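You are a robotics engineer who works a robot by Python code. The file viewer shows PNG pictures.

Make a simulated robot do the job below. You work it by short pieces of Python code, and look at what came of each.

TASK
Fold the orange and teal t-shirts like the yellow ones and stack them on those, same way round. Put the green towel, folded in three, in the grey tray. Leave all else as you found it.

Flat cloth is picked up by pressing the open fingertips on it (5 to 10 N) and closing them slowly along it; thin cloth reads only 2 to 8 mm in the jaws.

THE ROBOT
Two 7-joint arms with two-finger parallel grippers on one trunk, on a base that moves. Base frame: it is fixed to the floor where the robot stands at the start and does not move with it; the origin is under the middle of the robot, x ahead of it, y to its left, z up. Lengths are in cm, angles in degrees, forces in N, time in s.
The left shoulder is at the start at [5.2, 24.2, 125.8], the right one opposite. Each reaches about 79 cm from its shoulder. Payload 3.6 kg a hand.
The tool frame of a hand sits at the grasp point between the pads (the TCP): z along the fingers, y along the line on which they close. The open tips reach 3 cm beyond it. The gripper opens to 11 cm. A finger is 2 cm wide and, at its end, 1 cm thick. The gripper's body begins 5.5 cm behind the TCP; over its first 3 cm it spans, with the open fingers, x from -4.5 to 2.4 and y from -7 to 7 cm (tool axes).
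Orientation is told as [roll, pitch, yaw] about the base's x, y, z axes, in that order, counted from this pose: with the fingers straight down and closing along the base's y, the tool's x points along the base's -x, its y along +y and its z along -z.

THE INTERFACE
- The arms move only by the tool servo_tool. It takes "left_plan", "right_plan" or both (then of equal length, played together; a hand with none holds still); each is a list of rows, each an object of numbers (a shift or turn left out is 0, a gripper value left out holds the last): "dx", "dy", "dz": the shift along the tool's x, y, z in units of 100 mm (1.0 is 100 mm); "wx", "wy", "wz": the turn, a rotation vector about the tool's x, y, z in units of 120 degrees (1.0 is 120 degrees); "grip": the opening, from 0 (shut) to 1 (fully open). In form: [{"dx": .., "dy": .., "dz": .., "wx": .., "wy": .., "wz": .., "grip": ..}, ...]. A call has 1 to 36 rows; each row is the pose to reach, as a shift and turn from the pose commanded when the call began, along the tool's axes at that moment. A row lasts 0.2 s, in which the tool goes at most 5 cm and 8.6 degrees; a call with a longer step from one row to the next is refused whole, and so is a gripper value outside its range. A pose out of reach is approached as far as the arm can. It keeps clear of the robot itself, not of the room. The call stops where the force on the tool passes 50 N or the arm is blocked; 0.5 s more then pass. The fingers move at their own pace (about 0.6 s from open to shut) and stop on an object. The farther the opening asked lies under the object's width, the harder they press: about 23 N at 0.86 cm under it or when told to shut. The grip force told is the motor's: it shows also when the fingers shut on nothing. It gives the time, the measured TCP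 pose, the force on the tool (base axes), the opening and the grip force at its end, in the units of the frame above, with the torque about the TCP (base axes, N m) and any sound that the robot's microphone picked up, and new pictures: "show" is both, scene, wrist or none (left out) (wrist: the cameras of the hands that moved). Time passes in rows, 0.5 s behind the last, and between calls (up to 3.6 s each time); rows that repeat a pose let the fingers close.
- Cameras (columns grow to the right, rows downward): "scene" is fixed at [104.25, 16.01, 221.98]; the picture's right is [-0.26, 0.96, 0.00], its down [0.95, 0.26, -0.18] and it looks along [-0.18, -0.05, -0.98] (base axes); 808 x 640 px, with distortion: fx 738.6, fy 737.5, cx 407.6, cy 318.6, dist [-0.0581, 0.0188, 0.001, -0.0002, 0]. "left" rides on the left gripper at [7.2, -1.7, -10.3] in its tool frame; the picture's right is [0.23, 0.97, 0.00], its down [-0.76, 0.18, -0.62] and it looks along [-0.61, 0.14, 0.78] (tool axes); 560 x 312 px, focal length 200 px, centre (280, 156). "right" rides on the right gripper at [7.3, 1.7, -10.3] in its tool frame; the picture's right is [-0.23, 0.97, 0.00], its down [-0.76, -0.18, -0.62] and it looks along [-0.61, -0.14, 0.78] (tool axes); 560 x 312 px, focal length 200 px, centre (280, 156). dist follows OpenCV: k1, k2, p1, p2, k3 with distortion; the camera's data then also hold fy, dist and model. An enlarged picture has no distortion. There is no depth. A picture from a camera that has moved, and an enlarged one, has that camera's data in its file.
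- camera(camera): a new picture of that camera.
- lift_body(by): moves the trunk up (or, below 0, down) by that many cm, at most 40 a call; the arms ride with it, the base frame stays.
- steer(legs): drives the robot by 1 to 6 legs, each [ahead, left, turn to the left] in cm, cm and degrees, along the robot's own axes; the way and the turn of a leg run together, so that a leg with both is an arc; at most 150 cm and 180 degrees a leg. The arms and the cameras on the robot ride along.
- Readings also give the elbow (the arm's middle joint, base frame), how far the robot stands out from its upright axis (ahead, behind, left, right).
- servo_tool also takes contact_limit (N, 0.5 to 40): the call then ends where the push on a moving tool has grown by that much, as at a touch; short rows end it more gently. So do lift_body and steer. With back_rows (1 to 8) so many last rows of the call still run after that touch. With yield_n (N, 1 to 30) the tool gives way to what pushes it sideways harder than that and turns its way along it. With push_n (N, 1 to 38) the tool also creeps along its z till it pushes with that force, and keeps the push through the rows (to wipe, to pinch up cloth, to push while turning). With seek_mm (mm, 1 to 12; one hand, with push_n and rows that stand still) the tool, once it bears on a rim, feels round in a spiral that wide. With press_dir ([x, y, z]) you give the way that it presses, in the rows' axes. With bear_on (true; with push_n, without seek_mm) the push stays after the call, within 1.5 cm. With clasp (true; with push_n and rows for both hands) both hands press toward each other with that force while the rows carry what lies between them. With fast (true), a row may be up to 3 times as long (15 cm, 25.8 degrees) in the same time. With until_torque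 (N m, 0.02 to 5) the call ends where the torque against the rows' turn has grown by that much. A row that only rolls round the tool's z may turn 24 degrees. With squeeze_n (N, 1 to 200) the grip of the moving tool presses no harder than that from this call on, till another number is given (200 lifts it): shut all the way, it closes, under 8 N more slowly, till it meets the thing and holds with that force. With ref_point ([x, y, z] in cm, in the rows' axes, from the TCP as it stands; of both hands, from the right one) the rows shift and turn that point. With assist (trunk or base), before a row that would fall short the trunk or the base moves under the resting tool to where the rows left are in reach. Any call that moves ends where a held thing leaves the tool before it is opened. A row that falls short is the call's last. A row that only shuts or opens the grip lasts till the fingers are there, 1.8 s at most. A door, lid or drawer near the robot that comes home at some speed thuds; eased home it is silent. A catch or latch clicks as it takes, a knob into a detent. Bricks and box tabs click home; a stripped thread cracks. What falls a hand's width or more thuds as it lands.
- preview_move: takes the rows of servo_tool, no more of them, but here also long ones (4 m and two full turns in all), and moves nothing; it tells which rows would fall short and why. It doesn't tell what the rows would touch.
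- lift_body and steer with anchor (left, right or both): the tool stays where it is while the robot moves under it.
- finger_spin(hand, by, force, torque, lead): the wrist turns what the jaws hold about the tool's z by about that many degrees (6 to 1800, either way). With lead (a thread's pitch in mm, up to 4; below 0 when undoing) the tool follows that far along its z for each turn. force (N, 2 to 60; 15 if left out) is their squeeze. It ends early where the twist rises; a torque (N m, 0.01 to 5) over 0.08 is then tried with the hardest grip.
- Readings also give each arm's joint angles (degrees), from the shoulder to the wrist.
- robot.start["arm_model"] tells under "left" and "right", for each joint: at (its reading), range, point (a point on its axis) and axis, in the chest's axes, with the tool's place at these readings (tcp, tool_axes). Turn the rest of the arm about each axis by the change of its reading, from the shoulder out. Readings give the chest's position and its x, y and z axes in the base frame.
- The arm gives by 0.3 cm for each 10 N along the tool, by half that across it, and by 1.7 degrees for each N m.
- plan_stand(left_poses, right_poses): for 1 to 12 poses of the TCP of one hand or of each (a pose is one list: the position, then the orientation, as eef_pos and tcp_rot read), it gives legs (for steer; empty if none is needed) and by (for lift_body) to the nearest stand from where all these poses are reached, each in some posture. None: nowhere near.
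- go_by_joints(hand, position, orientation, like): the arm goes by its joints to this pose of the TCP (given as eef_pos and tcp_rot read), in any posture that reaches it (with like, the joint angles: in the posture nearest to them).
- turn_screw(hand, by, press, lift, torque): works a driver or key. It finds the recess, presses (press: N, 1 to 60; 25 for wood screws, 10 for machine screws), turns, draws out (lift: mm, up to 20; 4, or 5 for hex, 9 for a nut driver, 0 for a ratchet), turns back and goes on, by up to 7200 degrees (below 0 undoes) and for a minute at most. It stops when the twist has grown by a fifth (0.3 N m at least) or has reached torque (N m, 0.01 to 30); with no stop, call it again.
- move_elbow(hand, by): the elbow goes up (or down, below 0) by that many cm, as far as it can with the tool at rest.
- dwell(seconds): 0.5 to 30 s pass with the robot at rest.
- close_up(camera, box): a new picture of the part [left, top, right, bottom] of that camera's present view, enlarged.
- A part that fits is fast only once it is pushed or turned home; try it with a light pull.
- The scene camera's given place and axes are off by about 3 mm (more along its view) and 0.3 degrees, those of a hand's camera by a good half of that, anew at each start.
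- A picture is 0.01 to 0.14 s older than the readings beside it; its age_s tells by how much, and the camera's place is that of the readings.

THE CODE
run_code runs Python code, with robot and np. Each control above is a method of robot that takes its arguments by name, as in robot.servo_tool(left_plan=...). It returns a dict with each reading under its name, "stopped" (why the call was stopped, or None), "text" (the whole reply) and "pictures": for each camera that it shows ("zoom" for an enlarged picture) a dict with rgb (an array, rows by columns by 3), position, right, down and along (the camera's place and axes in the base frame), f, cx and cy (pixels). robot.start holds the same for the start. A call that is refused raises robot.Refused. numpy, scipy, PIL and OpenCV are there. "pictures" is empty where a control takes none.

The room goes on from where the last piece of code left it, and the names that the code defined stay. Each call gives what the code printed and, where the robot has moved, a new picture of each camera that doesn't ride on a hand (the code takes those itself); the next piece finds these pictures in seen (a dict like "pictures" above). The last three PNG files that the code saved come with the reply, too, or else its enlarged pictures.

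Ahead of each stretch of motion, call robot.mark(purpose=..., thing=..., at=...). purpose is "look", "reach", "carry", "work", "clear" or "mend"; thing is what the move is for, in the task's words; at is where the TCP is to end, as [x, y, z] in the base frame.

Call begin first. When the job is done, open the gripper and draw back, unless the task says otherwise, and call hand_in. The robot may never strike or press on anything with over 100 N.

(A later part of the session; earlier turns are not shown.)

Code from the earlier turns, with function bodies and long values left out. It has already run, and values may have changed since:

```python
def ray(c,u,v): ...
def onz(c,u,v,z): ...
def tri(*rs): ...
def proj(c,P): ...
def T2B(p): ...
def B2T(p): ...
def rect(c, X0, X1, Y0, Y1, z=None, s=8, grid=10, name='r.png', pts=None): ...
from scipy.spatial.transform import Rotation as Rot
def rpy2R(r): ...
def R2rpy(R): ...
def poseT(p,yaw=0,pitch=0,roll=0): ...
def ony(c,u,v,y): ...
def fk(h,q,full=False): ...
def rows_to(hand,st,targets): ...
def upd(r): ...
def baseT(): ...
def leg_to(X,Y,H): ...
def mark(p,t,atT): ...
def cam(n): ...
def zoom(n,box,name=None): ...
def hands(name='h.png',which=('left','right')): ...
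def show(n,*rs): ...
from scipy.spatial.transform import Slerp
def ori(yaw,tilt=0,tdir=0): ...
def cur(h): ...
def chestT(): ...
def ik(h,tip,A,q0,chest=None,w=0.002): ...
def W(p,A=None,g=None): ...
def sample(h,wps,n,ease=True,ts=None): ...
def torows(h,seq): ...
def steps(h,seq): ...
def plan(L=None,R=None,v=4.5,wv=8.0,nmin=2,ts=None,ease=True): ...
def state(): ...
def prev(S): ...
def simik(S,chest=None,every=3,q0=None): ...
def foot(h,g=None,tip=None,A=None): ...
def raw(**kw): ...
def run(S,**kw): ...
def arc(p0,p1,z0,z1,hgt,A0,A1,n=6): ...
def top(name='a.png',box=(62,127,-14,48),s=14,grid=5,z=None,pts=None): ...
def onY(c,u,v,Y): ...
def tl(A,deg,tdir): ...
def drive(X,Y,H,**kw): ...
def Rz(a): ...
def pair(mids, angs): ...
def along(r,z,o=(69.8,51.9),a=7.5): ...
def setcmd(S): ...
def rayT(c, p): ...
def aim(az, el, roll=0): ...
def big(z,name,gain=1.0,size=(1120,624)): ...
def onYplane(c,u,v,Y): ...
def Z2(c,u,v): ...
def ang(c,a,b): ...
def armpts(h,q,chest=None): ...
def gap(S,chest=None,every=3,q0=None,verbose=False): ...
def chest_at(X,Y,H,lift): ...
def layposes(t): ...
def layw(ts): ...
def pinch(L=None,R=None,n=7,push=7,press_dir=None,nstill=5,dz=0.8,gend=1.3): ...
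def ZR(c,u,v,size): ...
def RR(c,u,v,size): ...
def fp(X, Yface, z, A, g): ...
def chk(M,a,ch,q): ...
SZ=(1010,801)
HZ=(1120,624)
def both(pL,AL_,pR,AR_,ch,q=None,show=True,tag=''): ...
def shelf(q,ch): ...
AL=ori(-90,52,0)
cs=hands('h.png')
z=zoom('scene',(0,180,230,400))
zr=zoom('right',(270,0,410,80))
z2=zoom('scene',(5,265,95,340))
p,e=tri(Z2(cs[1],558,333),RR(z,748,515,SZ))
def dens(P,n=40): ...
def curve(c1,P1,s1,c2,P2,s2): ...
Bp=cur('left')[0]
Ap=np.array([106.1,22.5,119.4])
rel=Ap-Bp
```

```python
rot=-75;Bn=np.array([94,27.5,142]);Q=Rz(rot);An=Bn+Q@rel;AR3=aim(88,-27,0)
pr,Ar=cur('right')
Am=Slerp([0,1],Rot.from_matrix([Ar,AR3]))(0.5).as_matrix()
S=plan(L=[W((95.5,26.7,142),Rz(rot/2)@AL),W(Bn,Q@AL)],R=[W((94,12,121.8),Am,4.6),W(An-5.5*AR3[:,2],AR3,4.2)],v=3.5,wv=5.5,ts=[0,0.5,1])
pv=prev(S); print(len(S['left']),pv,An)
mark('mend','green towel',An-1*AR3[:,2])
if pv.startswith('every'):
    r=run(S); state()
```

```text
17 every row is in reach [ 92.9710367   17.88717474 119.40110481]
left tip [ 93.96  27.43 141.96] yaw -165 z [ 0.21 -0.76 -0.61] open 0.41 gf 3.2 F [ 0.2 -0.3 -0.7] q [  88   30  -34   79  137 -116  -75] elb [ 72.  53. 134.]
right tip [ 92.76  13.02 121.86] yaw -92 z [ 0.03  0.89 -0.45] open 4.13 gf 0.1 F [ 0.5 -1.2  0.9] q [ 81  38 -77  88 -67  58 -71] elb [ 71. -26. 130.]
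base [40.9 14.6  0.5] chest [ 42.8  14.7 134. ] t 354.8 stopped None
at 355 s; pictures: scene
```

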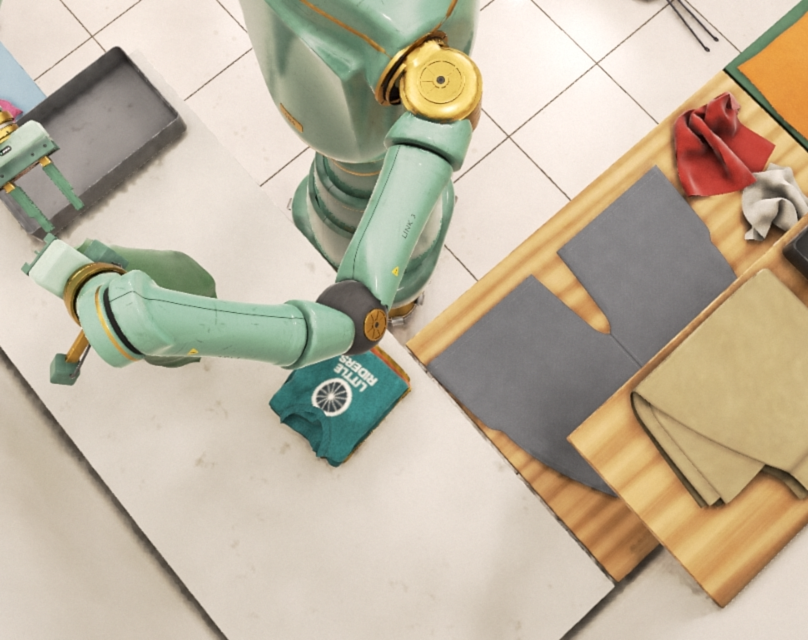

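```python
cs=hands('h.png')
z=zoom('scene',(20,200,200,360)); big(z,'s.png',1.2,(1010,801))
zr=zoom('right',(180,20,400,160)); big(zr,'r.png',1.5,(1120,624))
```

```text
at 357 s; pictures: h.png, s.png, r.png
```

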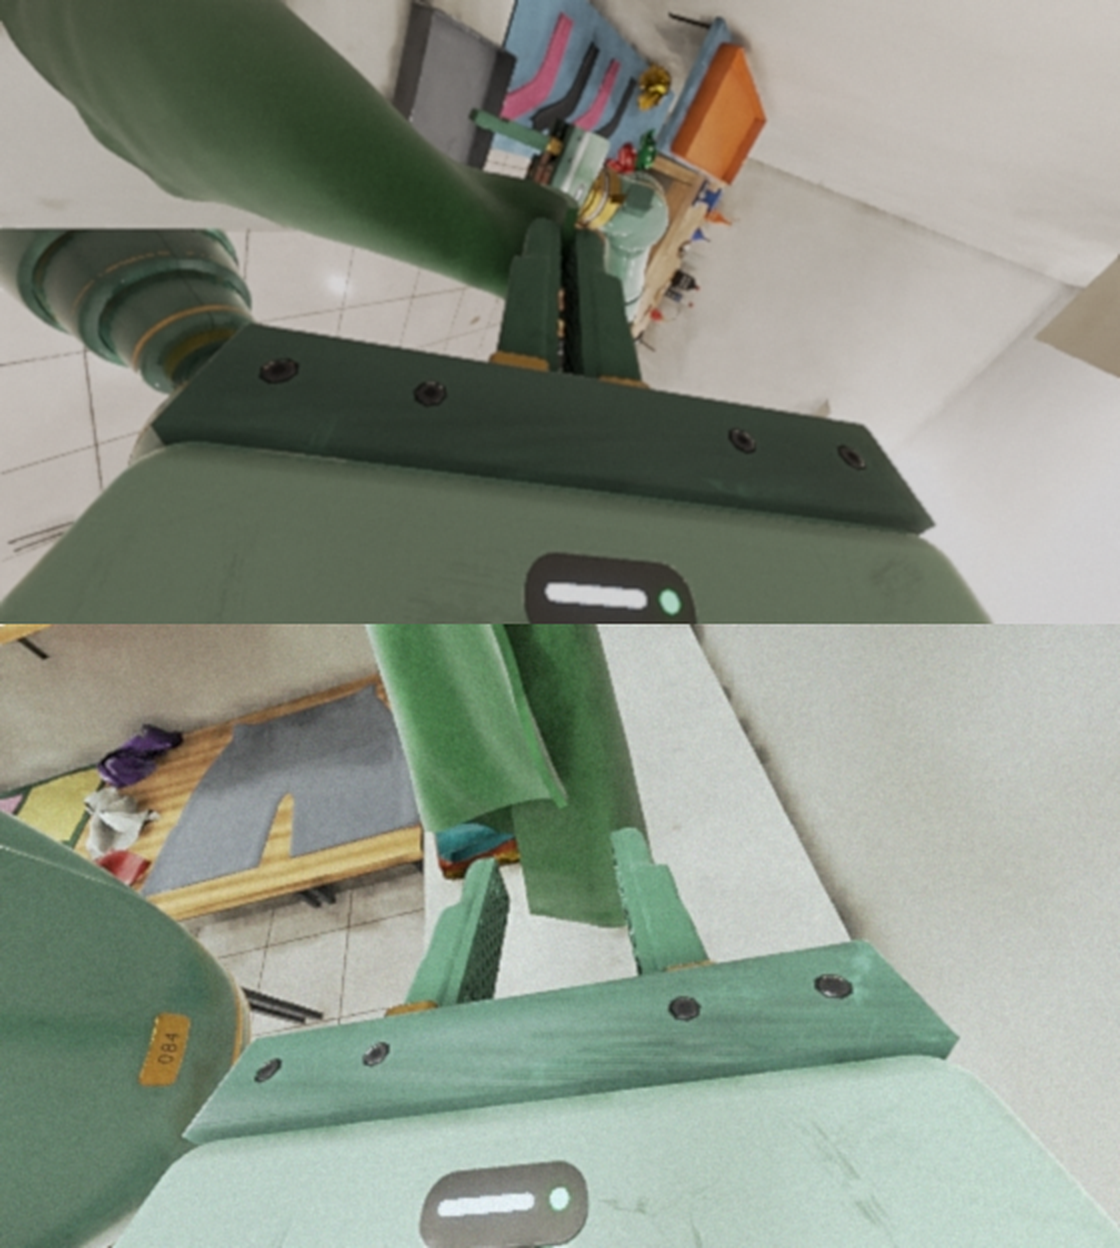

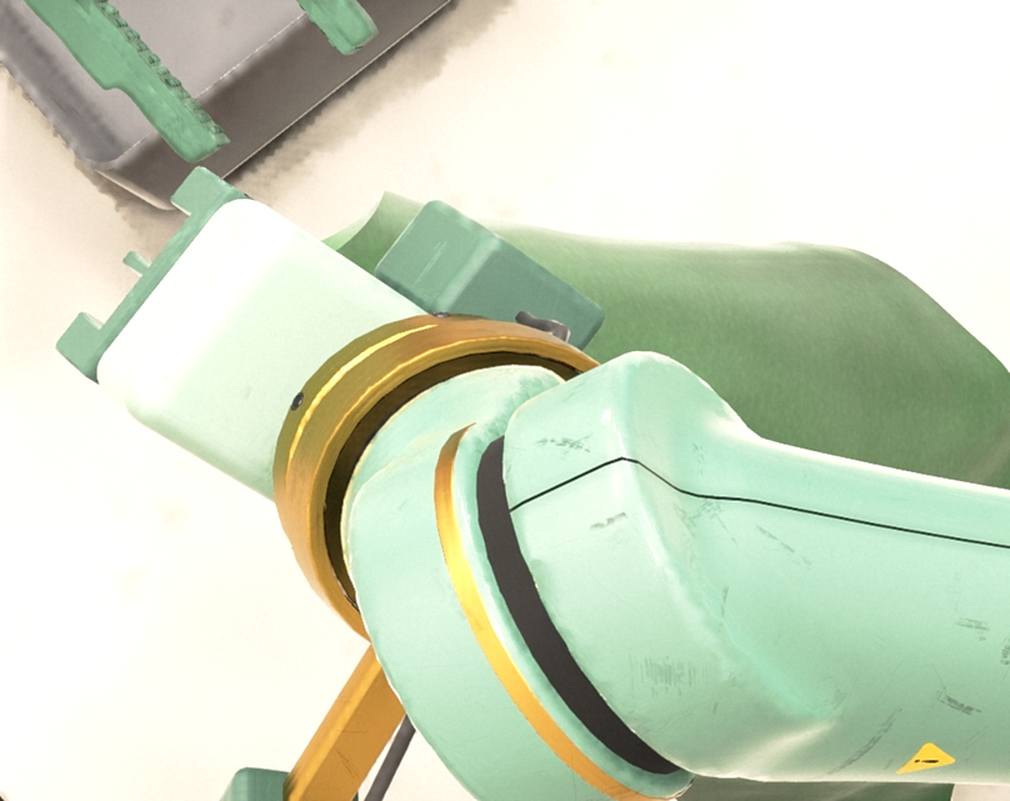

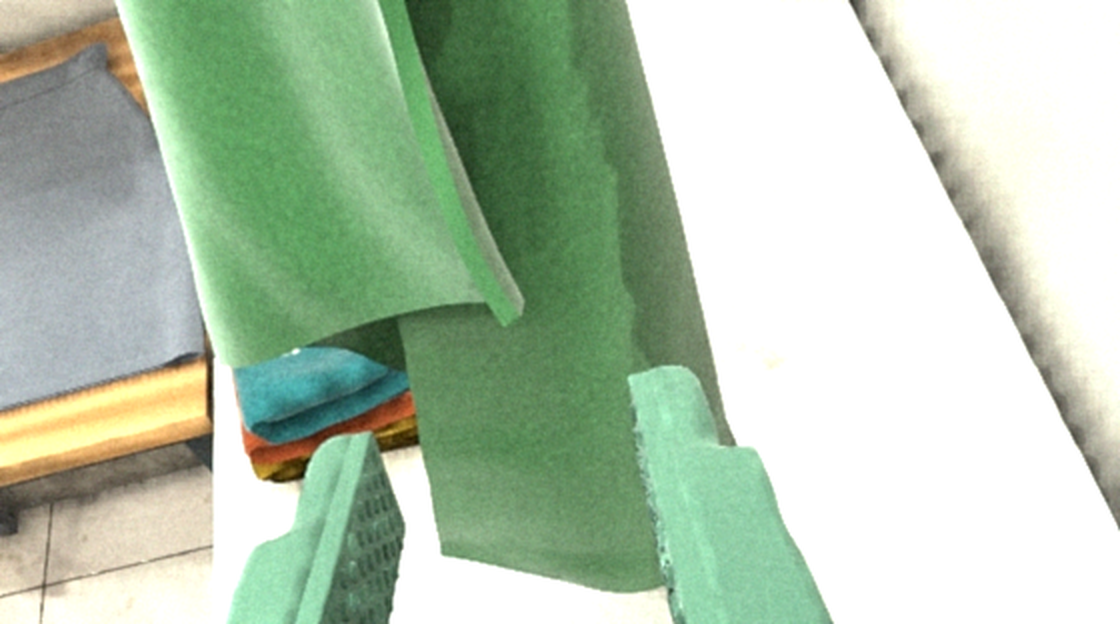

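```python
p,e=tri(RR(zr,515,320,HZ),RR(z,386,192,SZ)); print('A',B2T(p).round(2),np.round(e,2))
for yy in(16,17,18,19): 
    o,d=RR(zr,515,320,HZ); o=B2T(o);d=B2T(d); t=(yy-o[1])/d[1]; P=o+t*d; print(P.round(1),np.linalg.norm(P-cur('left')[0]).round(1))
zr=zoom('right',(180,20,400,160)); big(zr,'r.png',1.5,(1120,624))
z=zoom('scene',(55,205,135,270)); big(z,'s.png',1.2,(1010,801))
```

```text
A [ 92.83  17.   120.81] [0.2 0.2]
[ 93.1  16.  121.9] 23.1
[ 93.   17.  120.9] 23.6
[ 93.   18.  119.8] 24.1
[ 92.9  19.  118.7] 24.7
at 360 s; pictures: r.png, s.png
```

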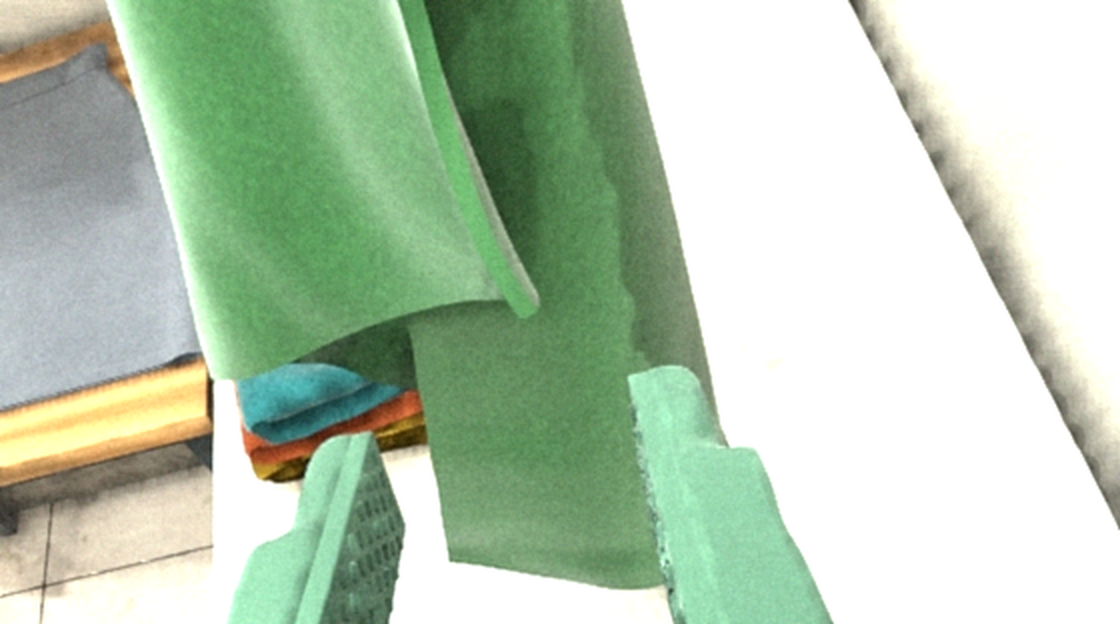

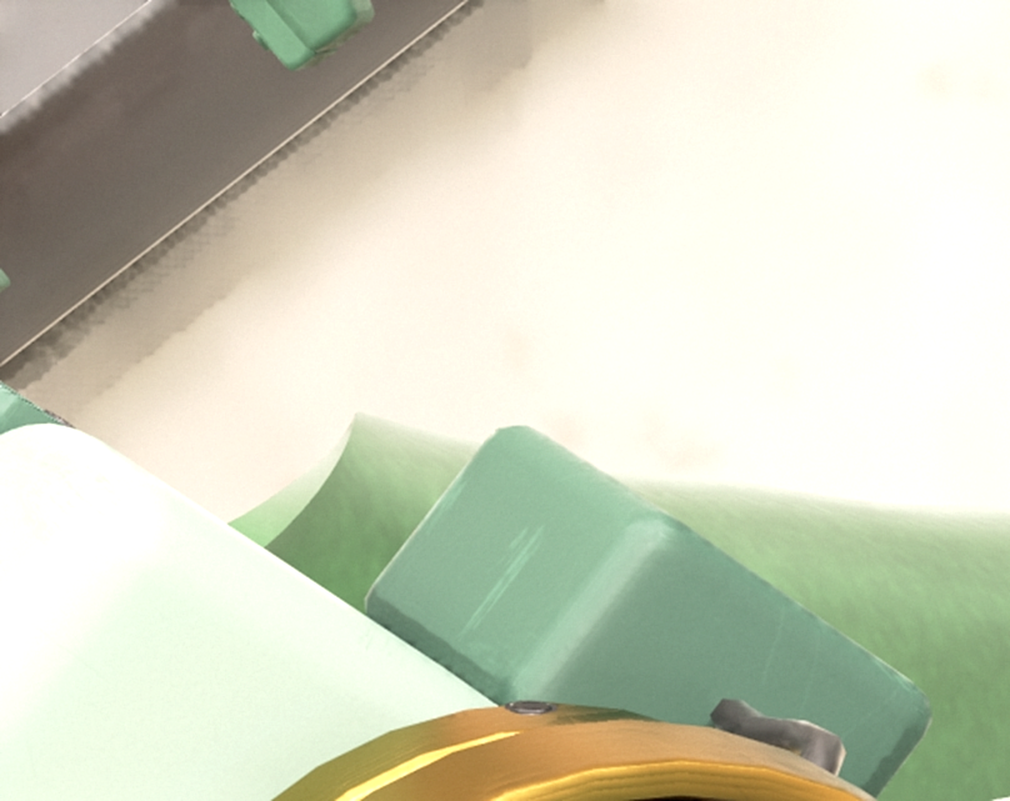

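```python
A0=np.array([93.0,18.1,119.7]); AR4=aim(92,-25,0)
tgt=A0+2.3*AR4[:,2]+1.2*AR4[:,0]+[-0.15,0,0]
S=plan(R=[W(tgt-4*AR4[:,2],AR4,4.0),W(tgt,AR4,3.6)],v=1.8)
pv=prev(S); print(len(S['right']),pv,tgt)
if pv.startswith('every'):
    r=run(S); state()
zr=zoom('right',(180,40,400,180)); big(zr,'r.png',1.5,(1120,624))
z=zoom('scene',(35,190,135,270)); big(z,'s.png',1.2,(1010,801))
```

```text
6 every row is in reach [ 92.75955273  20.69007106 119.81554734]
left tip [ 93.96  27.45 141.97] yaw -165 z [ 0.21 -0.76 -0.61] open 0.41 gf 3.4 F [ 0.2 -0.3 -0.7] q [  88   30  -34   79  137 -116  -75] elb [ 72.  53. 134.]
right tip [ 92.75  20.67 119.83] yaw -88 z [-0.04  0.9  -0.42] open 3.55 gf 0.2 F [ 0.7 -1.1  1.1] q [ 79  26 -78  80 -67  57 -74] elb [ 74. -20. 128.]
base [40.9 14.6  0.5] chest [ 42.8  14.7 134. ] t 361.9 stopped None
at 362 s; pictures: scene, r.png, s.png
```

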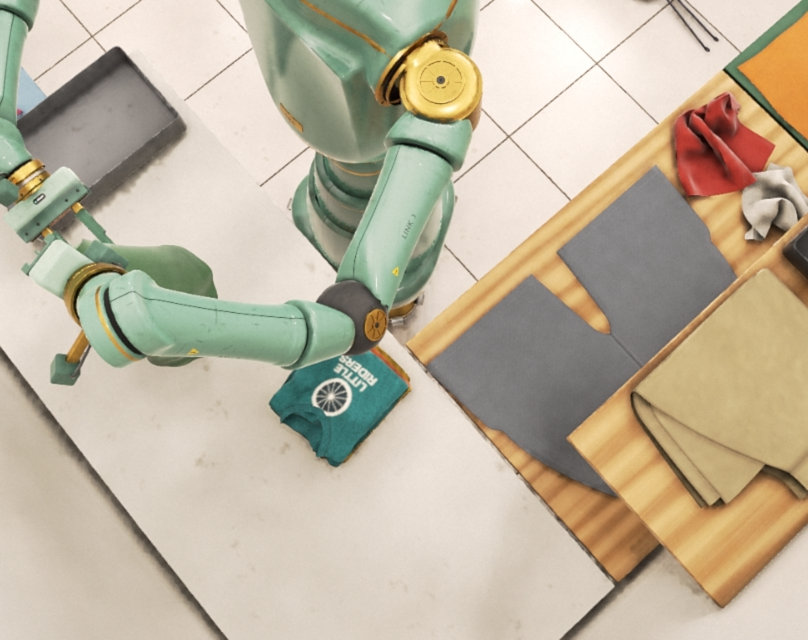

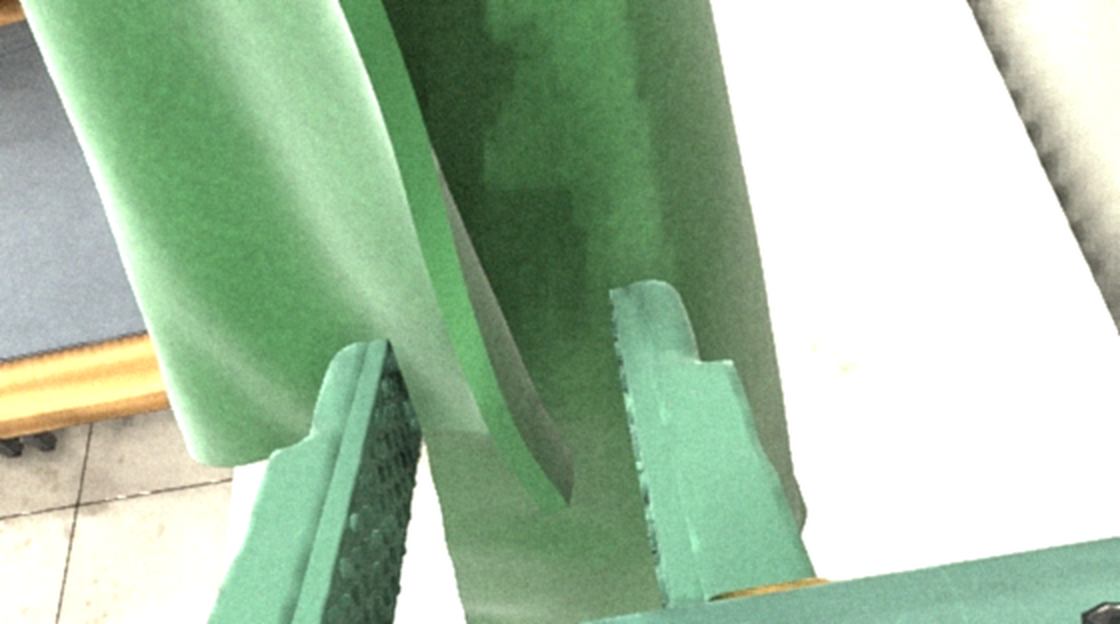

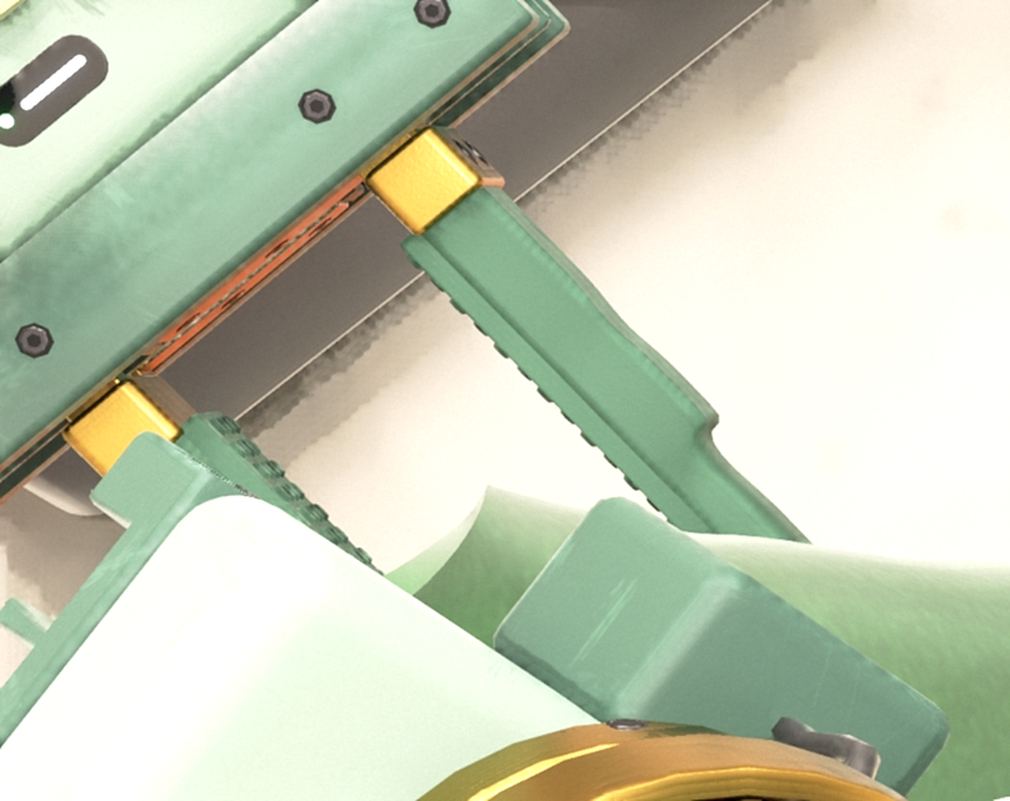

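```python
o1=np.array([93.4,16,122.0]);d1=np.array([93.2,19,118.85])-o1;d1/=np.linalg.norm(d1)
o2,d2=RR(zr,563,508,HZ);o2=B2T(o2);d2=B2T(d2)
p,e=tri((o1,d1),(o2,d2)); pr,Ar=cur('right'); print(p.round(2),np.round(e,2),'in tool axes from tip',(Ar.T@(p-pr)).round(2),np.linalg.norm(p-cur('left')[0]))
```

```text
[ 93.28  17.96 119.94] [0.01 0.01] in tool axes from tip [-1.05  0.42 -2.52] 23.999102877728397
at 362 s; pictures: none, as the robot has not moved
```

```python
r=raw(right_plan=[dict(grip=0.0)]); state()
zr=zoom('right',(180,40,400,180)); big(zr,'r.png',1.5,(1120,624))
# plan the spread
AL=ori(-90,50,0);AR=ori(-90,50,0)
pl,Al=cur('left');pr,Ar=cur('right')
sl=lambda A,B,t: Slerp([0,1],Rot.from_matrix([A,B]))(t).as_matrix()
S=plan(L=[W((100,28,136),sl(Al,AL,0.5)),W((107,27.6,127),AL)],R=[W((99,11.5,121.5),sl(Ar,AR,0.5)),W((107,5.4,127),AR)],v=3.5,wv=6.5,ts=[0,0.5,1])
print(len(S['left']),prev(S),gap(S)); print([round(float(np.linalg.norm(a[0]-b[0])),1) for a,b in zip(S['left'],S['right'])]); print(np.linalg.norm(pl-pr))
```

```text
left tip [ 93.96  27.45 141.96] yaw -165 z [ 0.21 -0.76 -0.61] open 0.41 gf 3.2 F [ 0.1 -0.2 -0.7] q [  88   30  -34   79  137 -116  -75] elb [ 72.  53. 134.]
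right tip [ 92.75  20.66 119.83] yaw -88 z [-0.04  0.9  -0.42] open 0.29 gf 22.5 F [ 0.6 -1.1  1.2] q [ 79  26 -78  80 -67  57 -74] elb [ 74. -20. 128.]
base [40.9 14.6  0.5] chest [ 42.8  14.8 134. ] t 362.8 stopped None
15 every row is in reach [15.2, 14.9, 14.7, 12.8, 8.4, 7.2]
[23.2, 23.1, 22.9, 22.7, 22.5, 22.3, 22.1, 21.9, 21.7, 21.5, 21.5, 21.5, 21.8, 22.1, 22.2]
23.184552337586574
at 363 s; pictures: scene, r.png
```

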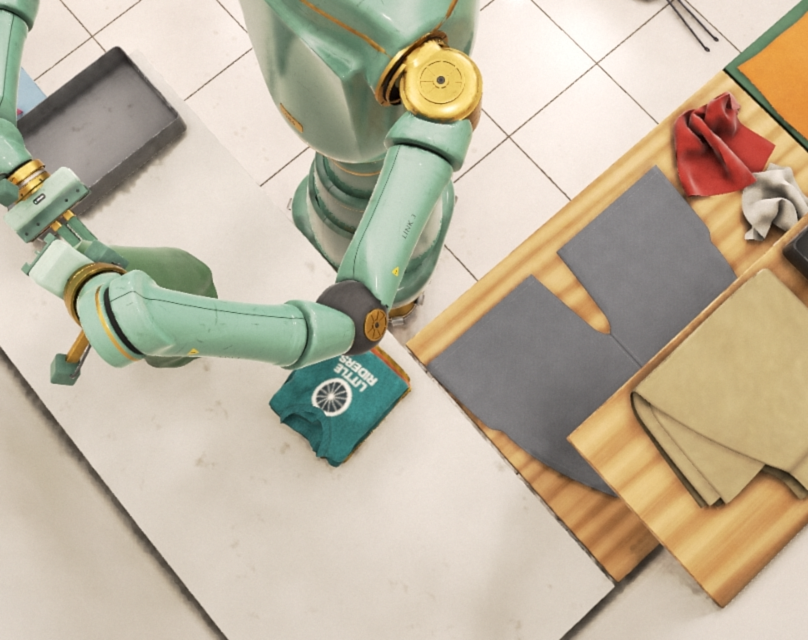

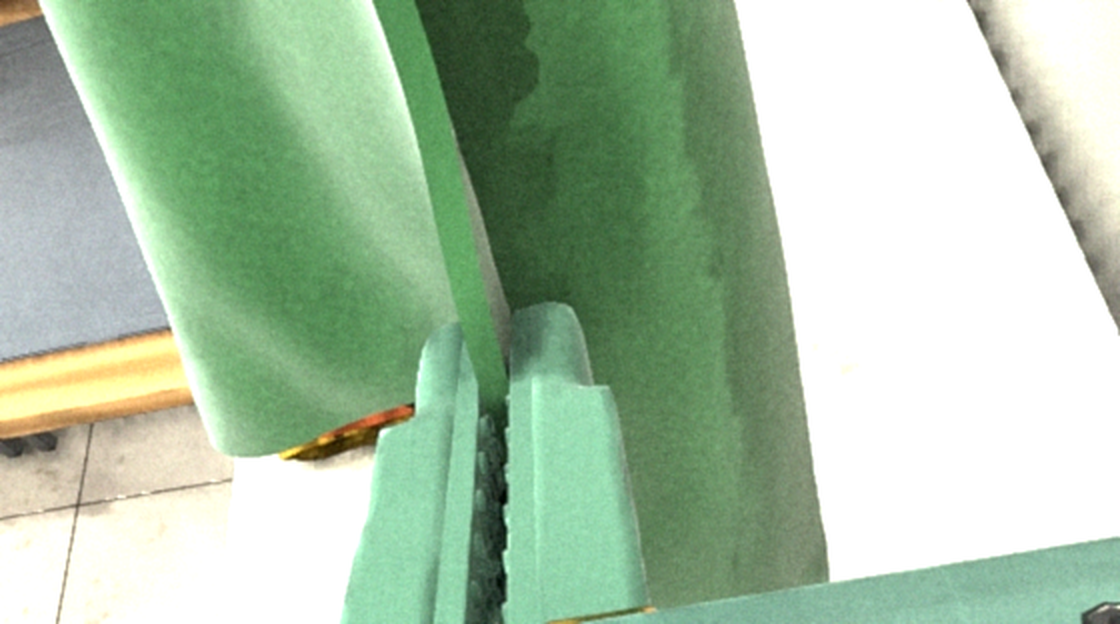

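```python
AL=ori(-90,45,0);AR=ori(-90,45,0)
S=plan(L=[W((99.5,27.5,141.5),sl(Al,AL,0.5)),W((105,26.6,141),AL)],R=[W((99,9.0,128.5),sl(Ar,AR,0.5)),W((105,3.6,141),AR)],v=3.5,wv=6.5,ts=[0,0.5,1])
pv=prev(S); D=[round(float(np.linalg.norm(a[0]-b[0])),1) for a,b in zip(S['left'],S['right'])]
print(len(S['left']),pv,gap(S)); print(D)
mark('work','green towel',(103,26.6,143))
if pv.startswith('every') and max(D)<23.4:
    r=run(S); state()
    if not r['stopped']:
        r=upd(robot.lift_body(by=-18)); print(r['stopped']); state()
```

```text
15 every row is in reach [15.2, 15.8, 16.3, 14.0, 9.5, 8.0]
[23.1, 22.9, 22.7, 22.6, 22.6, 22.6, 22.6, 22.6, 22.6, 22.6, 22.7, 22.8, 22.9, 23.0, 23.0]
left tip [104.98  26.58 141.03] yaw -90 z [ 0.71 -0.   -0.71] open 0.41 gf 3.0 F [ 0.2 -0.3 -0.9] q [ 102   16  -60   73   91 -117   -6] elb [ 74.  46. 141.]
right tip [104.87   3.55 140.98] yaw -90 z [ 0.71 -0.   -0.71] open 0.29 gf 23.1 F [-0.8  0.1 -0.8] q [ 132   19 -110   74 -113   80  -56] elb [ 69. -17. 152.]
base [40.9 14.6  0.5] chest [ 42.8  14.7 134.1] t 369.1 stopped None
None
left tip [104.92  26.6  123.19] yaw -90 z [ 0.7   0.   -0.71] open 0.41 gf 2.3 F [ 0.2 -0.3 -0.9] q [ 113   22  -66   85  101 -121    6] elb [ 78.  49. 124.]
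right tip [104.81   3.58 123.18] yaw -90 z [ 0.71 -0.   -0.71] open 0.29 gf 23.0 F [-0.7  0.2 -0.6] q [ 141   24 -106   86 -118   86  -52] elb [ 72. -19. 135.]
base [40.9 14.6  0.5] chest [ 47.3  14.8 116.1] t 371.8 stopped None
at 372 s; pictures: scene
```

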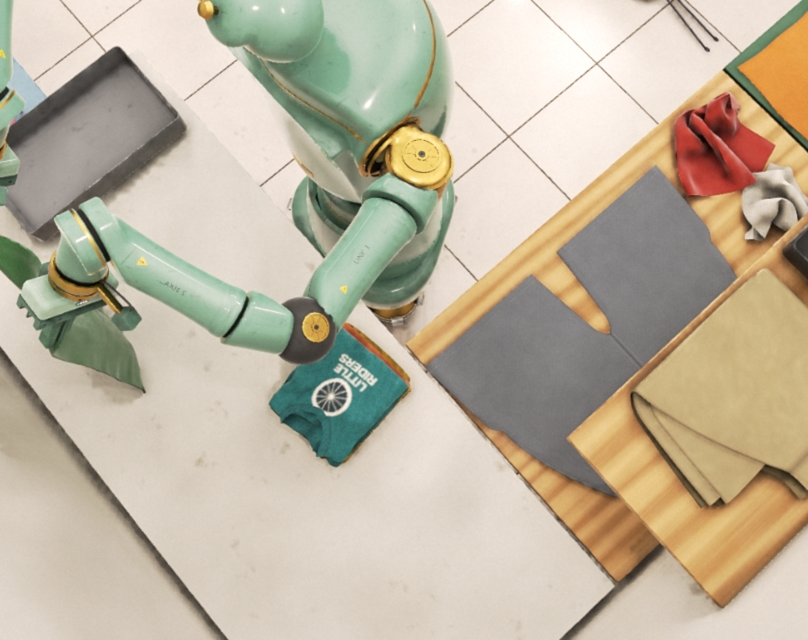

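```python
cs=hands('h.png')
z=zoom('scene',(0,170,230,380)); big(z,'s.png',1.2,(1010,801))
```

```text
at 374 s; pictures: h.png, s.png
```

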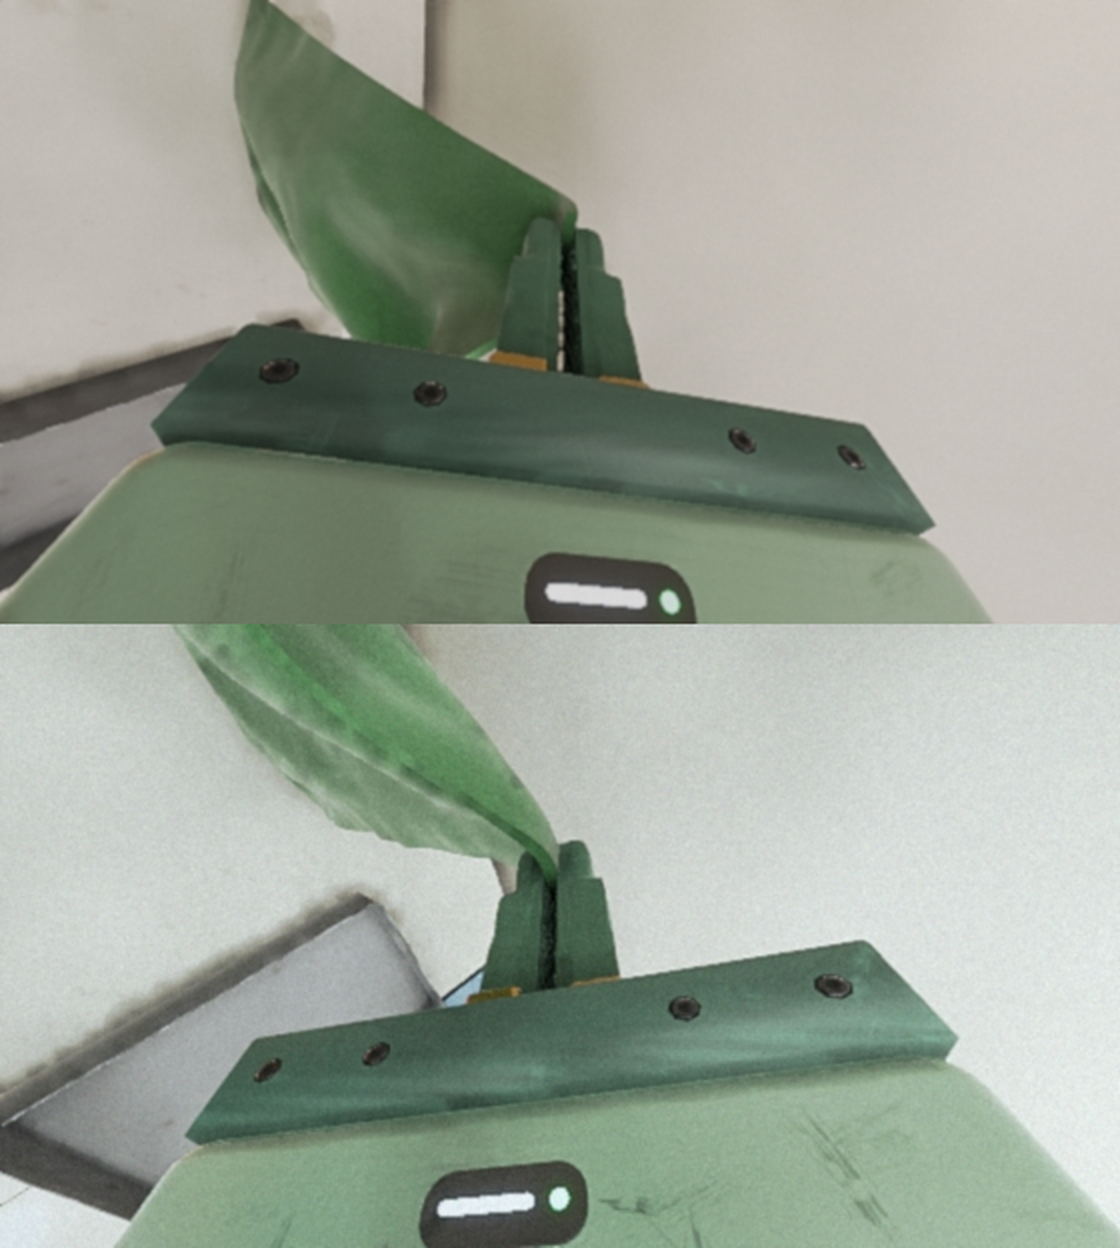

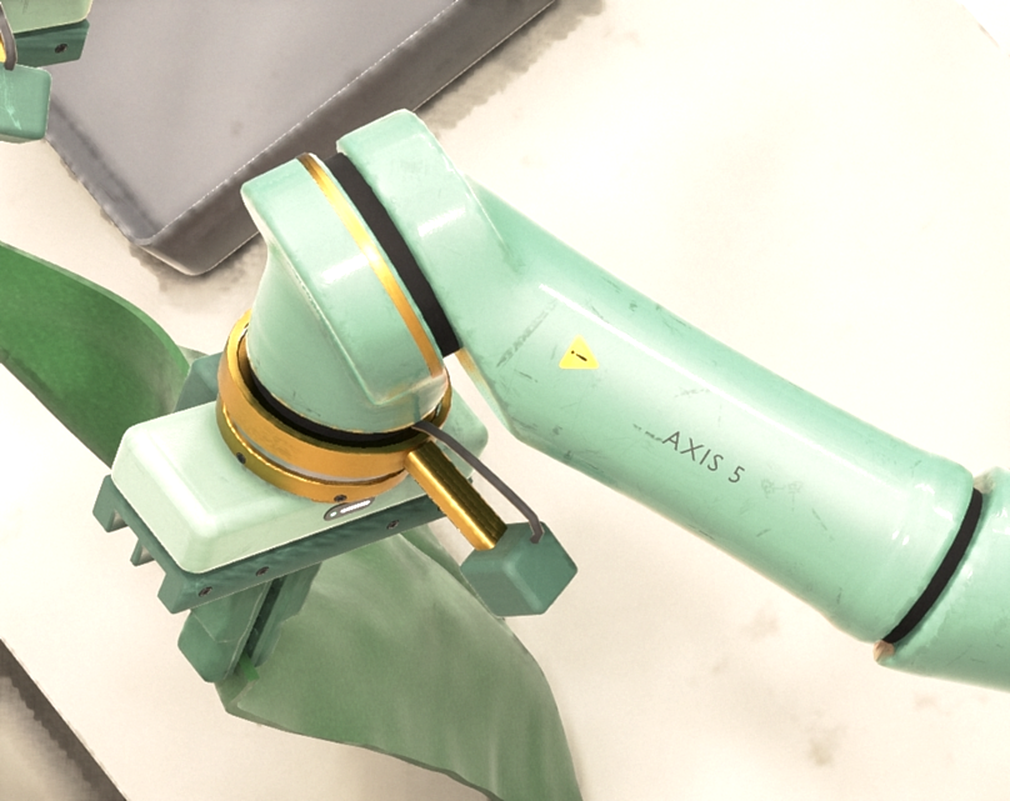

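```python
z=zoom('scene',(30,300,170,410)); big(z,'s.png',1.2,(1010,801))
zl=zoom('left',(230,85,330,145)); big(zl,'l.png',1.7,(1120,624))
cs=hands('h.png')
```

```text
at 374 s; pictures: s.png, l.png, h.png
```

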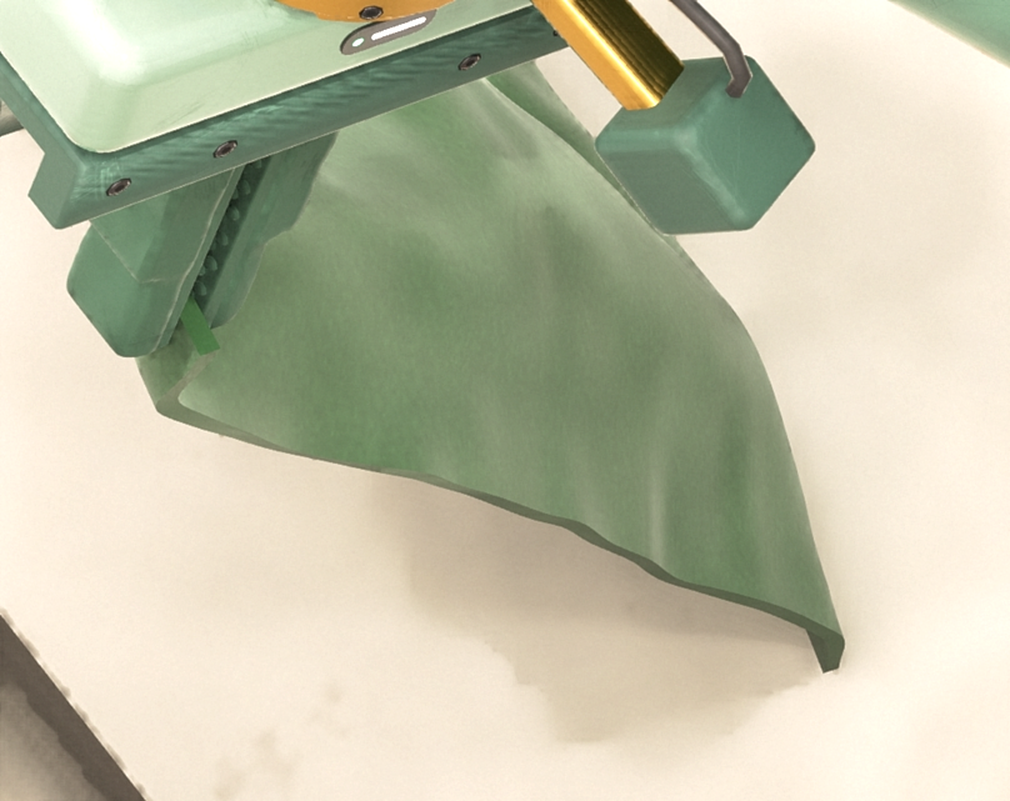

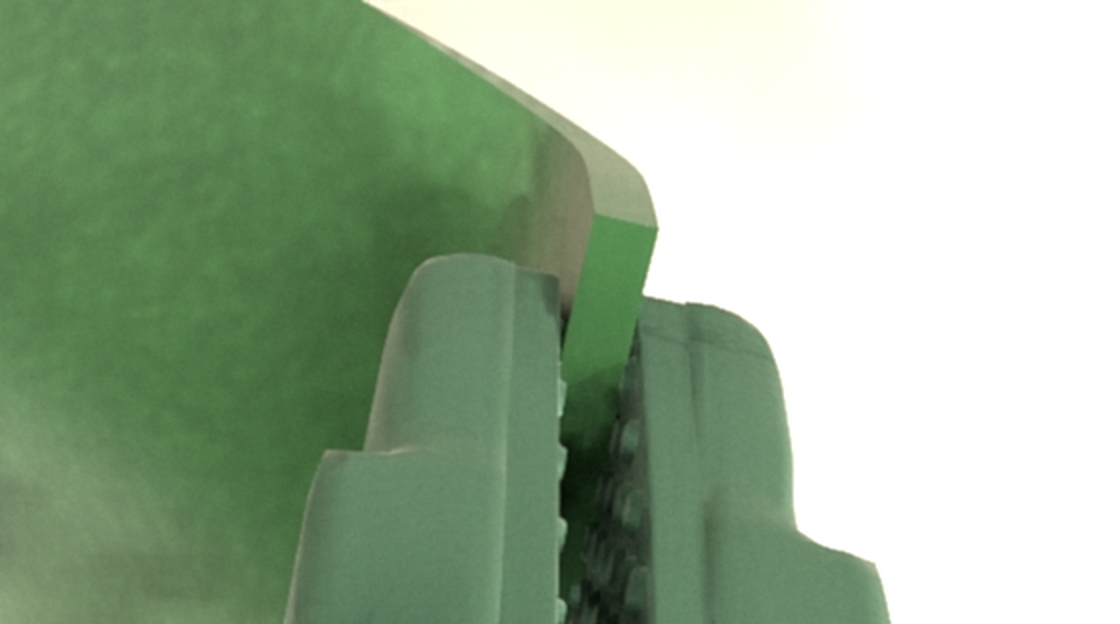

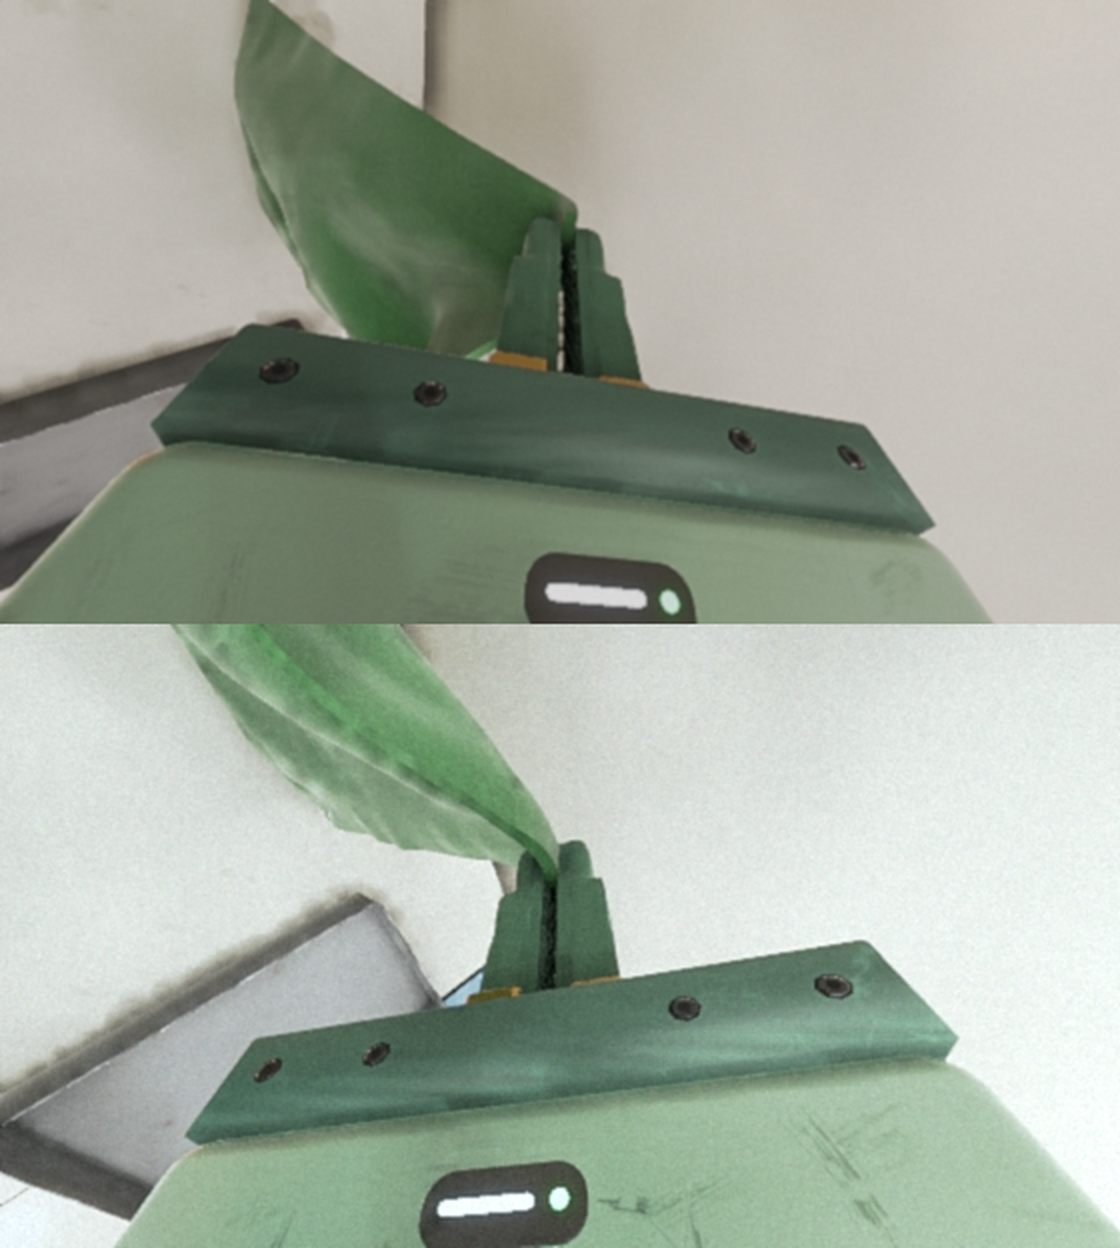

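```python
for zz in(80,82,84):
    print(zz,[B2T(onz(*ZR(z,u,v,SZ),zz)).round(1).tolist() for u,v in((830,670),(843,640),(750,340),(530,65))], [B2T(onz(cs[1],u/2,(v-624)/2,zz)).round(1).tolist() for u,v in((337,827),(250,735),(178,630))],[B2T(onz(cs[0],u/2,v/2,zz)).round(1).tolist() for u,v in((258,0),(235,80),(260,200),(312,288))])
p,e=tri(Z2(cs[1],337,203),Z2(cs[0],312,288)); print(B2T(p).round(1),e)
```

```text
80 [[108.5, 28.2, 80.0], [107.7, 27.8, 80.0], [104.5, 19.5, 80.0], [104.4, 9.2, 80.0]] [[107.1, -2.1, 80.0], [104.6, 9.0, 80.0], [104.4, 17.6, 80.0]] [[108.0, 27.1, 80.0], [104.8, 20.4, 80.0], [104.5, 8.2, 80.0], [108.0, -5.6, 80.0]]
82 [[108.0, 28.8, 82.0], [107.3, 28.4, 82.0], [104.2, 20.2, 82.0], [104.1, 10.1, 82.0]] [[106.7, -1.6, 82.0], [104.3, 9.1, 82.0], [104.1, 17.4, 82.0]] [[107.4, 27.4, 82.0], [104.4, 21.0, 82.0], [104.1, 9.2, 82.0], [107.4, -4.0, 82.0]]
84 [[107.6, 29.4, 84.0], [106.9, 29.0, 84.0], [103.8, 20.9, 84.0], [103.7, 11.0, 84.0]] [[106.3, -1.1, 84.0], [104.0, 9.2, 84.0], [103.8, 17.1, 84.0]] [[106.9, 27.7, 84.0], [104.0, 21.5, 84.0], [103.7, 10.2, 84.0], [106.9, -2.5, 84.0]]
[106.   -0.4  86.7] [np.float64(0.20705391312208773), np.float64(0.2070539131220598)]
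at 374 s; pictures: none, as the robot has not moved
```

```python
O_=lambda t: ori(-90,t,0)
PT=[(102,122.5,42),(98.5,120.3,38),(88.5,110.3,24),(80,101.5,8),(76.3,95.5,-4)]
L=[W((x,27.3 if i else 27.1,z),O_(t)) for i,(x,z,t) in enumerate(PT)]
R=[W((x+(0.1 if i<2 else 0.3),1.4 if i else 2.0,z-(1.8 if i else 1.2)),O_(t)) for i,(x,z,t) in enumerate(PT)]
S=plan(L=L,R=R,v=2.6)
pv=prev(S); print(len(S['left']),pv,gap(S)); simik(S,every=6)
mark('work','green towel',(89,27.3,84.5))
if pv.startswith('every'):
    r=run(S); state()
cs=hands('h.png')
zc=top('a.png',box=(66,118,-14,44),s=15)
```

```text
18 every row is in reach [8.4, 10.8, 10.9, 10.9, 10.9, 10.9, 10.9]
l 0 [104.  27. 123.] [ 114   23  -66   86  103 -121    7] err 0.0 0.0 elb [ 78.  49. 124.]
l 6 [ 93.  27. 115.] [ 119   33  -78  110  125 -122   27] err 0.0 0.0 elb [ 75.  54. 125.]
l 12 [ 82.  27. 104.] [ 113   38  -85  127  133 -116   38] err 0.0 0.0 elb [ 74.  56. 122.]
l 17 [76. 27. 96.] [ 102   38  -89  129  133 -111   36] err 0.0 0.0 elb [ 75.  56. 117.]
r 0 [104.   3. 123.] [ 141   25 -107   87 -117   86  -51] err 0.0 0.0 elb [ 72. -20. 135.]
r 6 [ 93.   1. 113.] [ 141   36 -107  112 -114   91  -42] err 0.0 0.0 elb [ 71. -25. 133.]
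r 12 [ 82.   1. 102.] [ 132   39 -108  129 -108   91  -30] err 0.0 0.0 elb [ 72. -27. 129.]
r 17 [77.  1. 94.] [ 120   38 -112  130 -105   87  -28] err 0.0 0.0 elb [ 75. -26. 124.]
left tip [76.46 27.34 95.19] yaw -90 z [-0.07 -0.   -1.  ] open 0.38 gf 3.1 F [ 0.1 -0.  -0.3] q [  99   38  -86  129  133 -114   38] elb [ 75.  56. 115.]
right tip [76.77  1.35 93.42] yaw -90 z [-0.06 -0.   -1.  ] open 0.29 gf 22.4 F [-0.1 -0.6  0.2] q [ 118   38 -111  130 -106   88  -28] elb [ 75. -26. 123.]
base [40.9 14.6  0.5] chest [ 47.3  14.8 116. ] t 378.3 stopped None
at 379 s; pictures: scene, h.png, a.png
```

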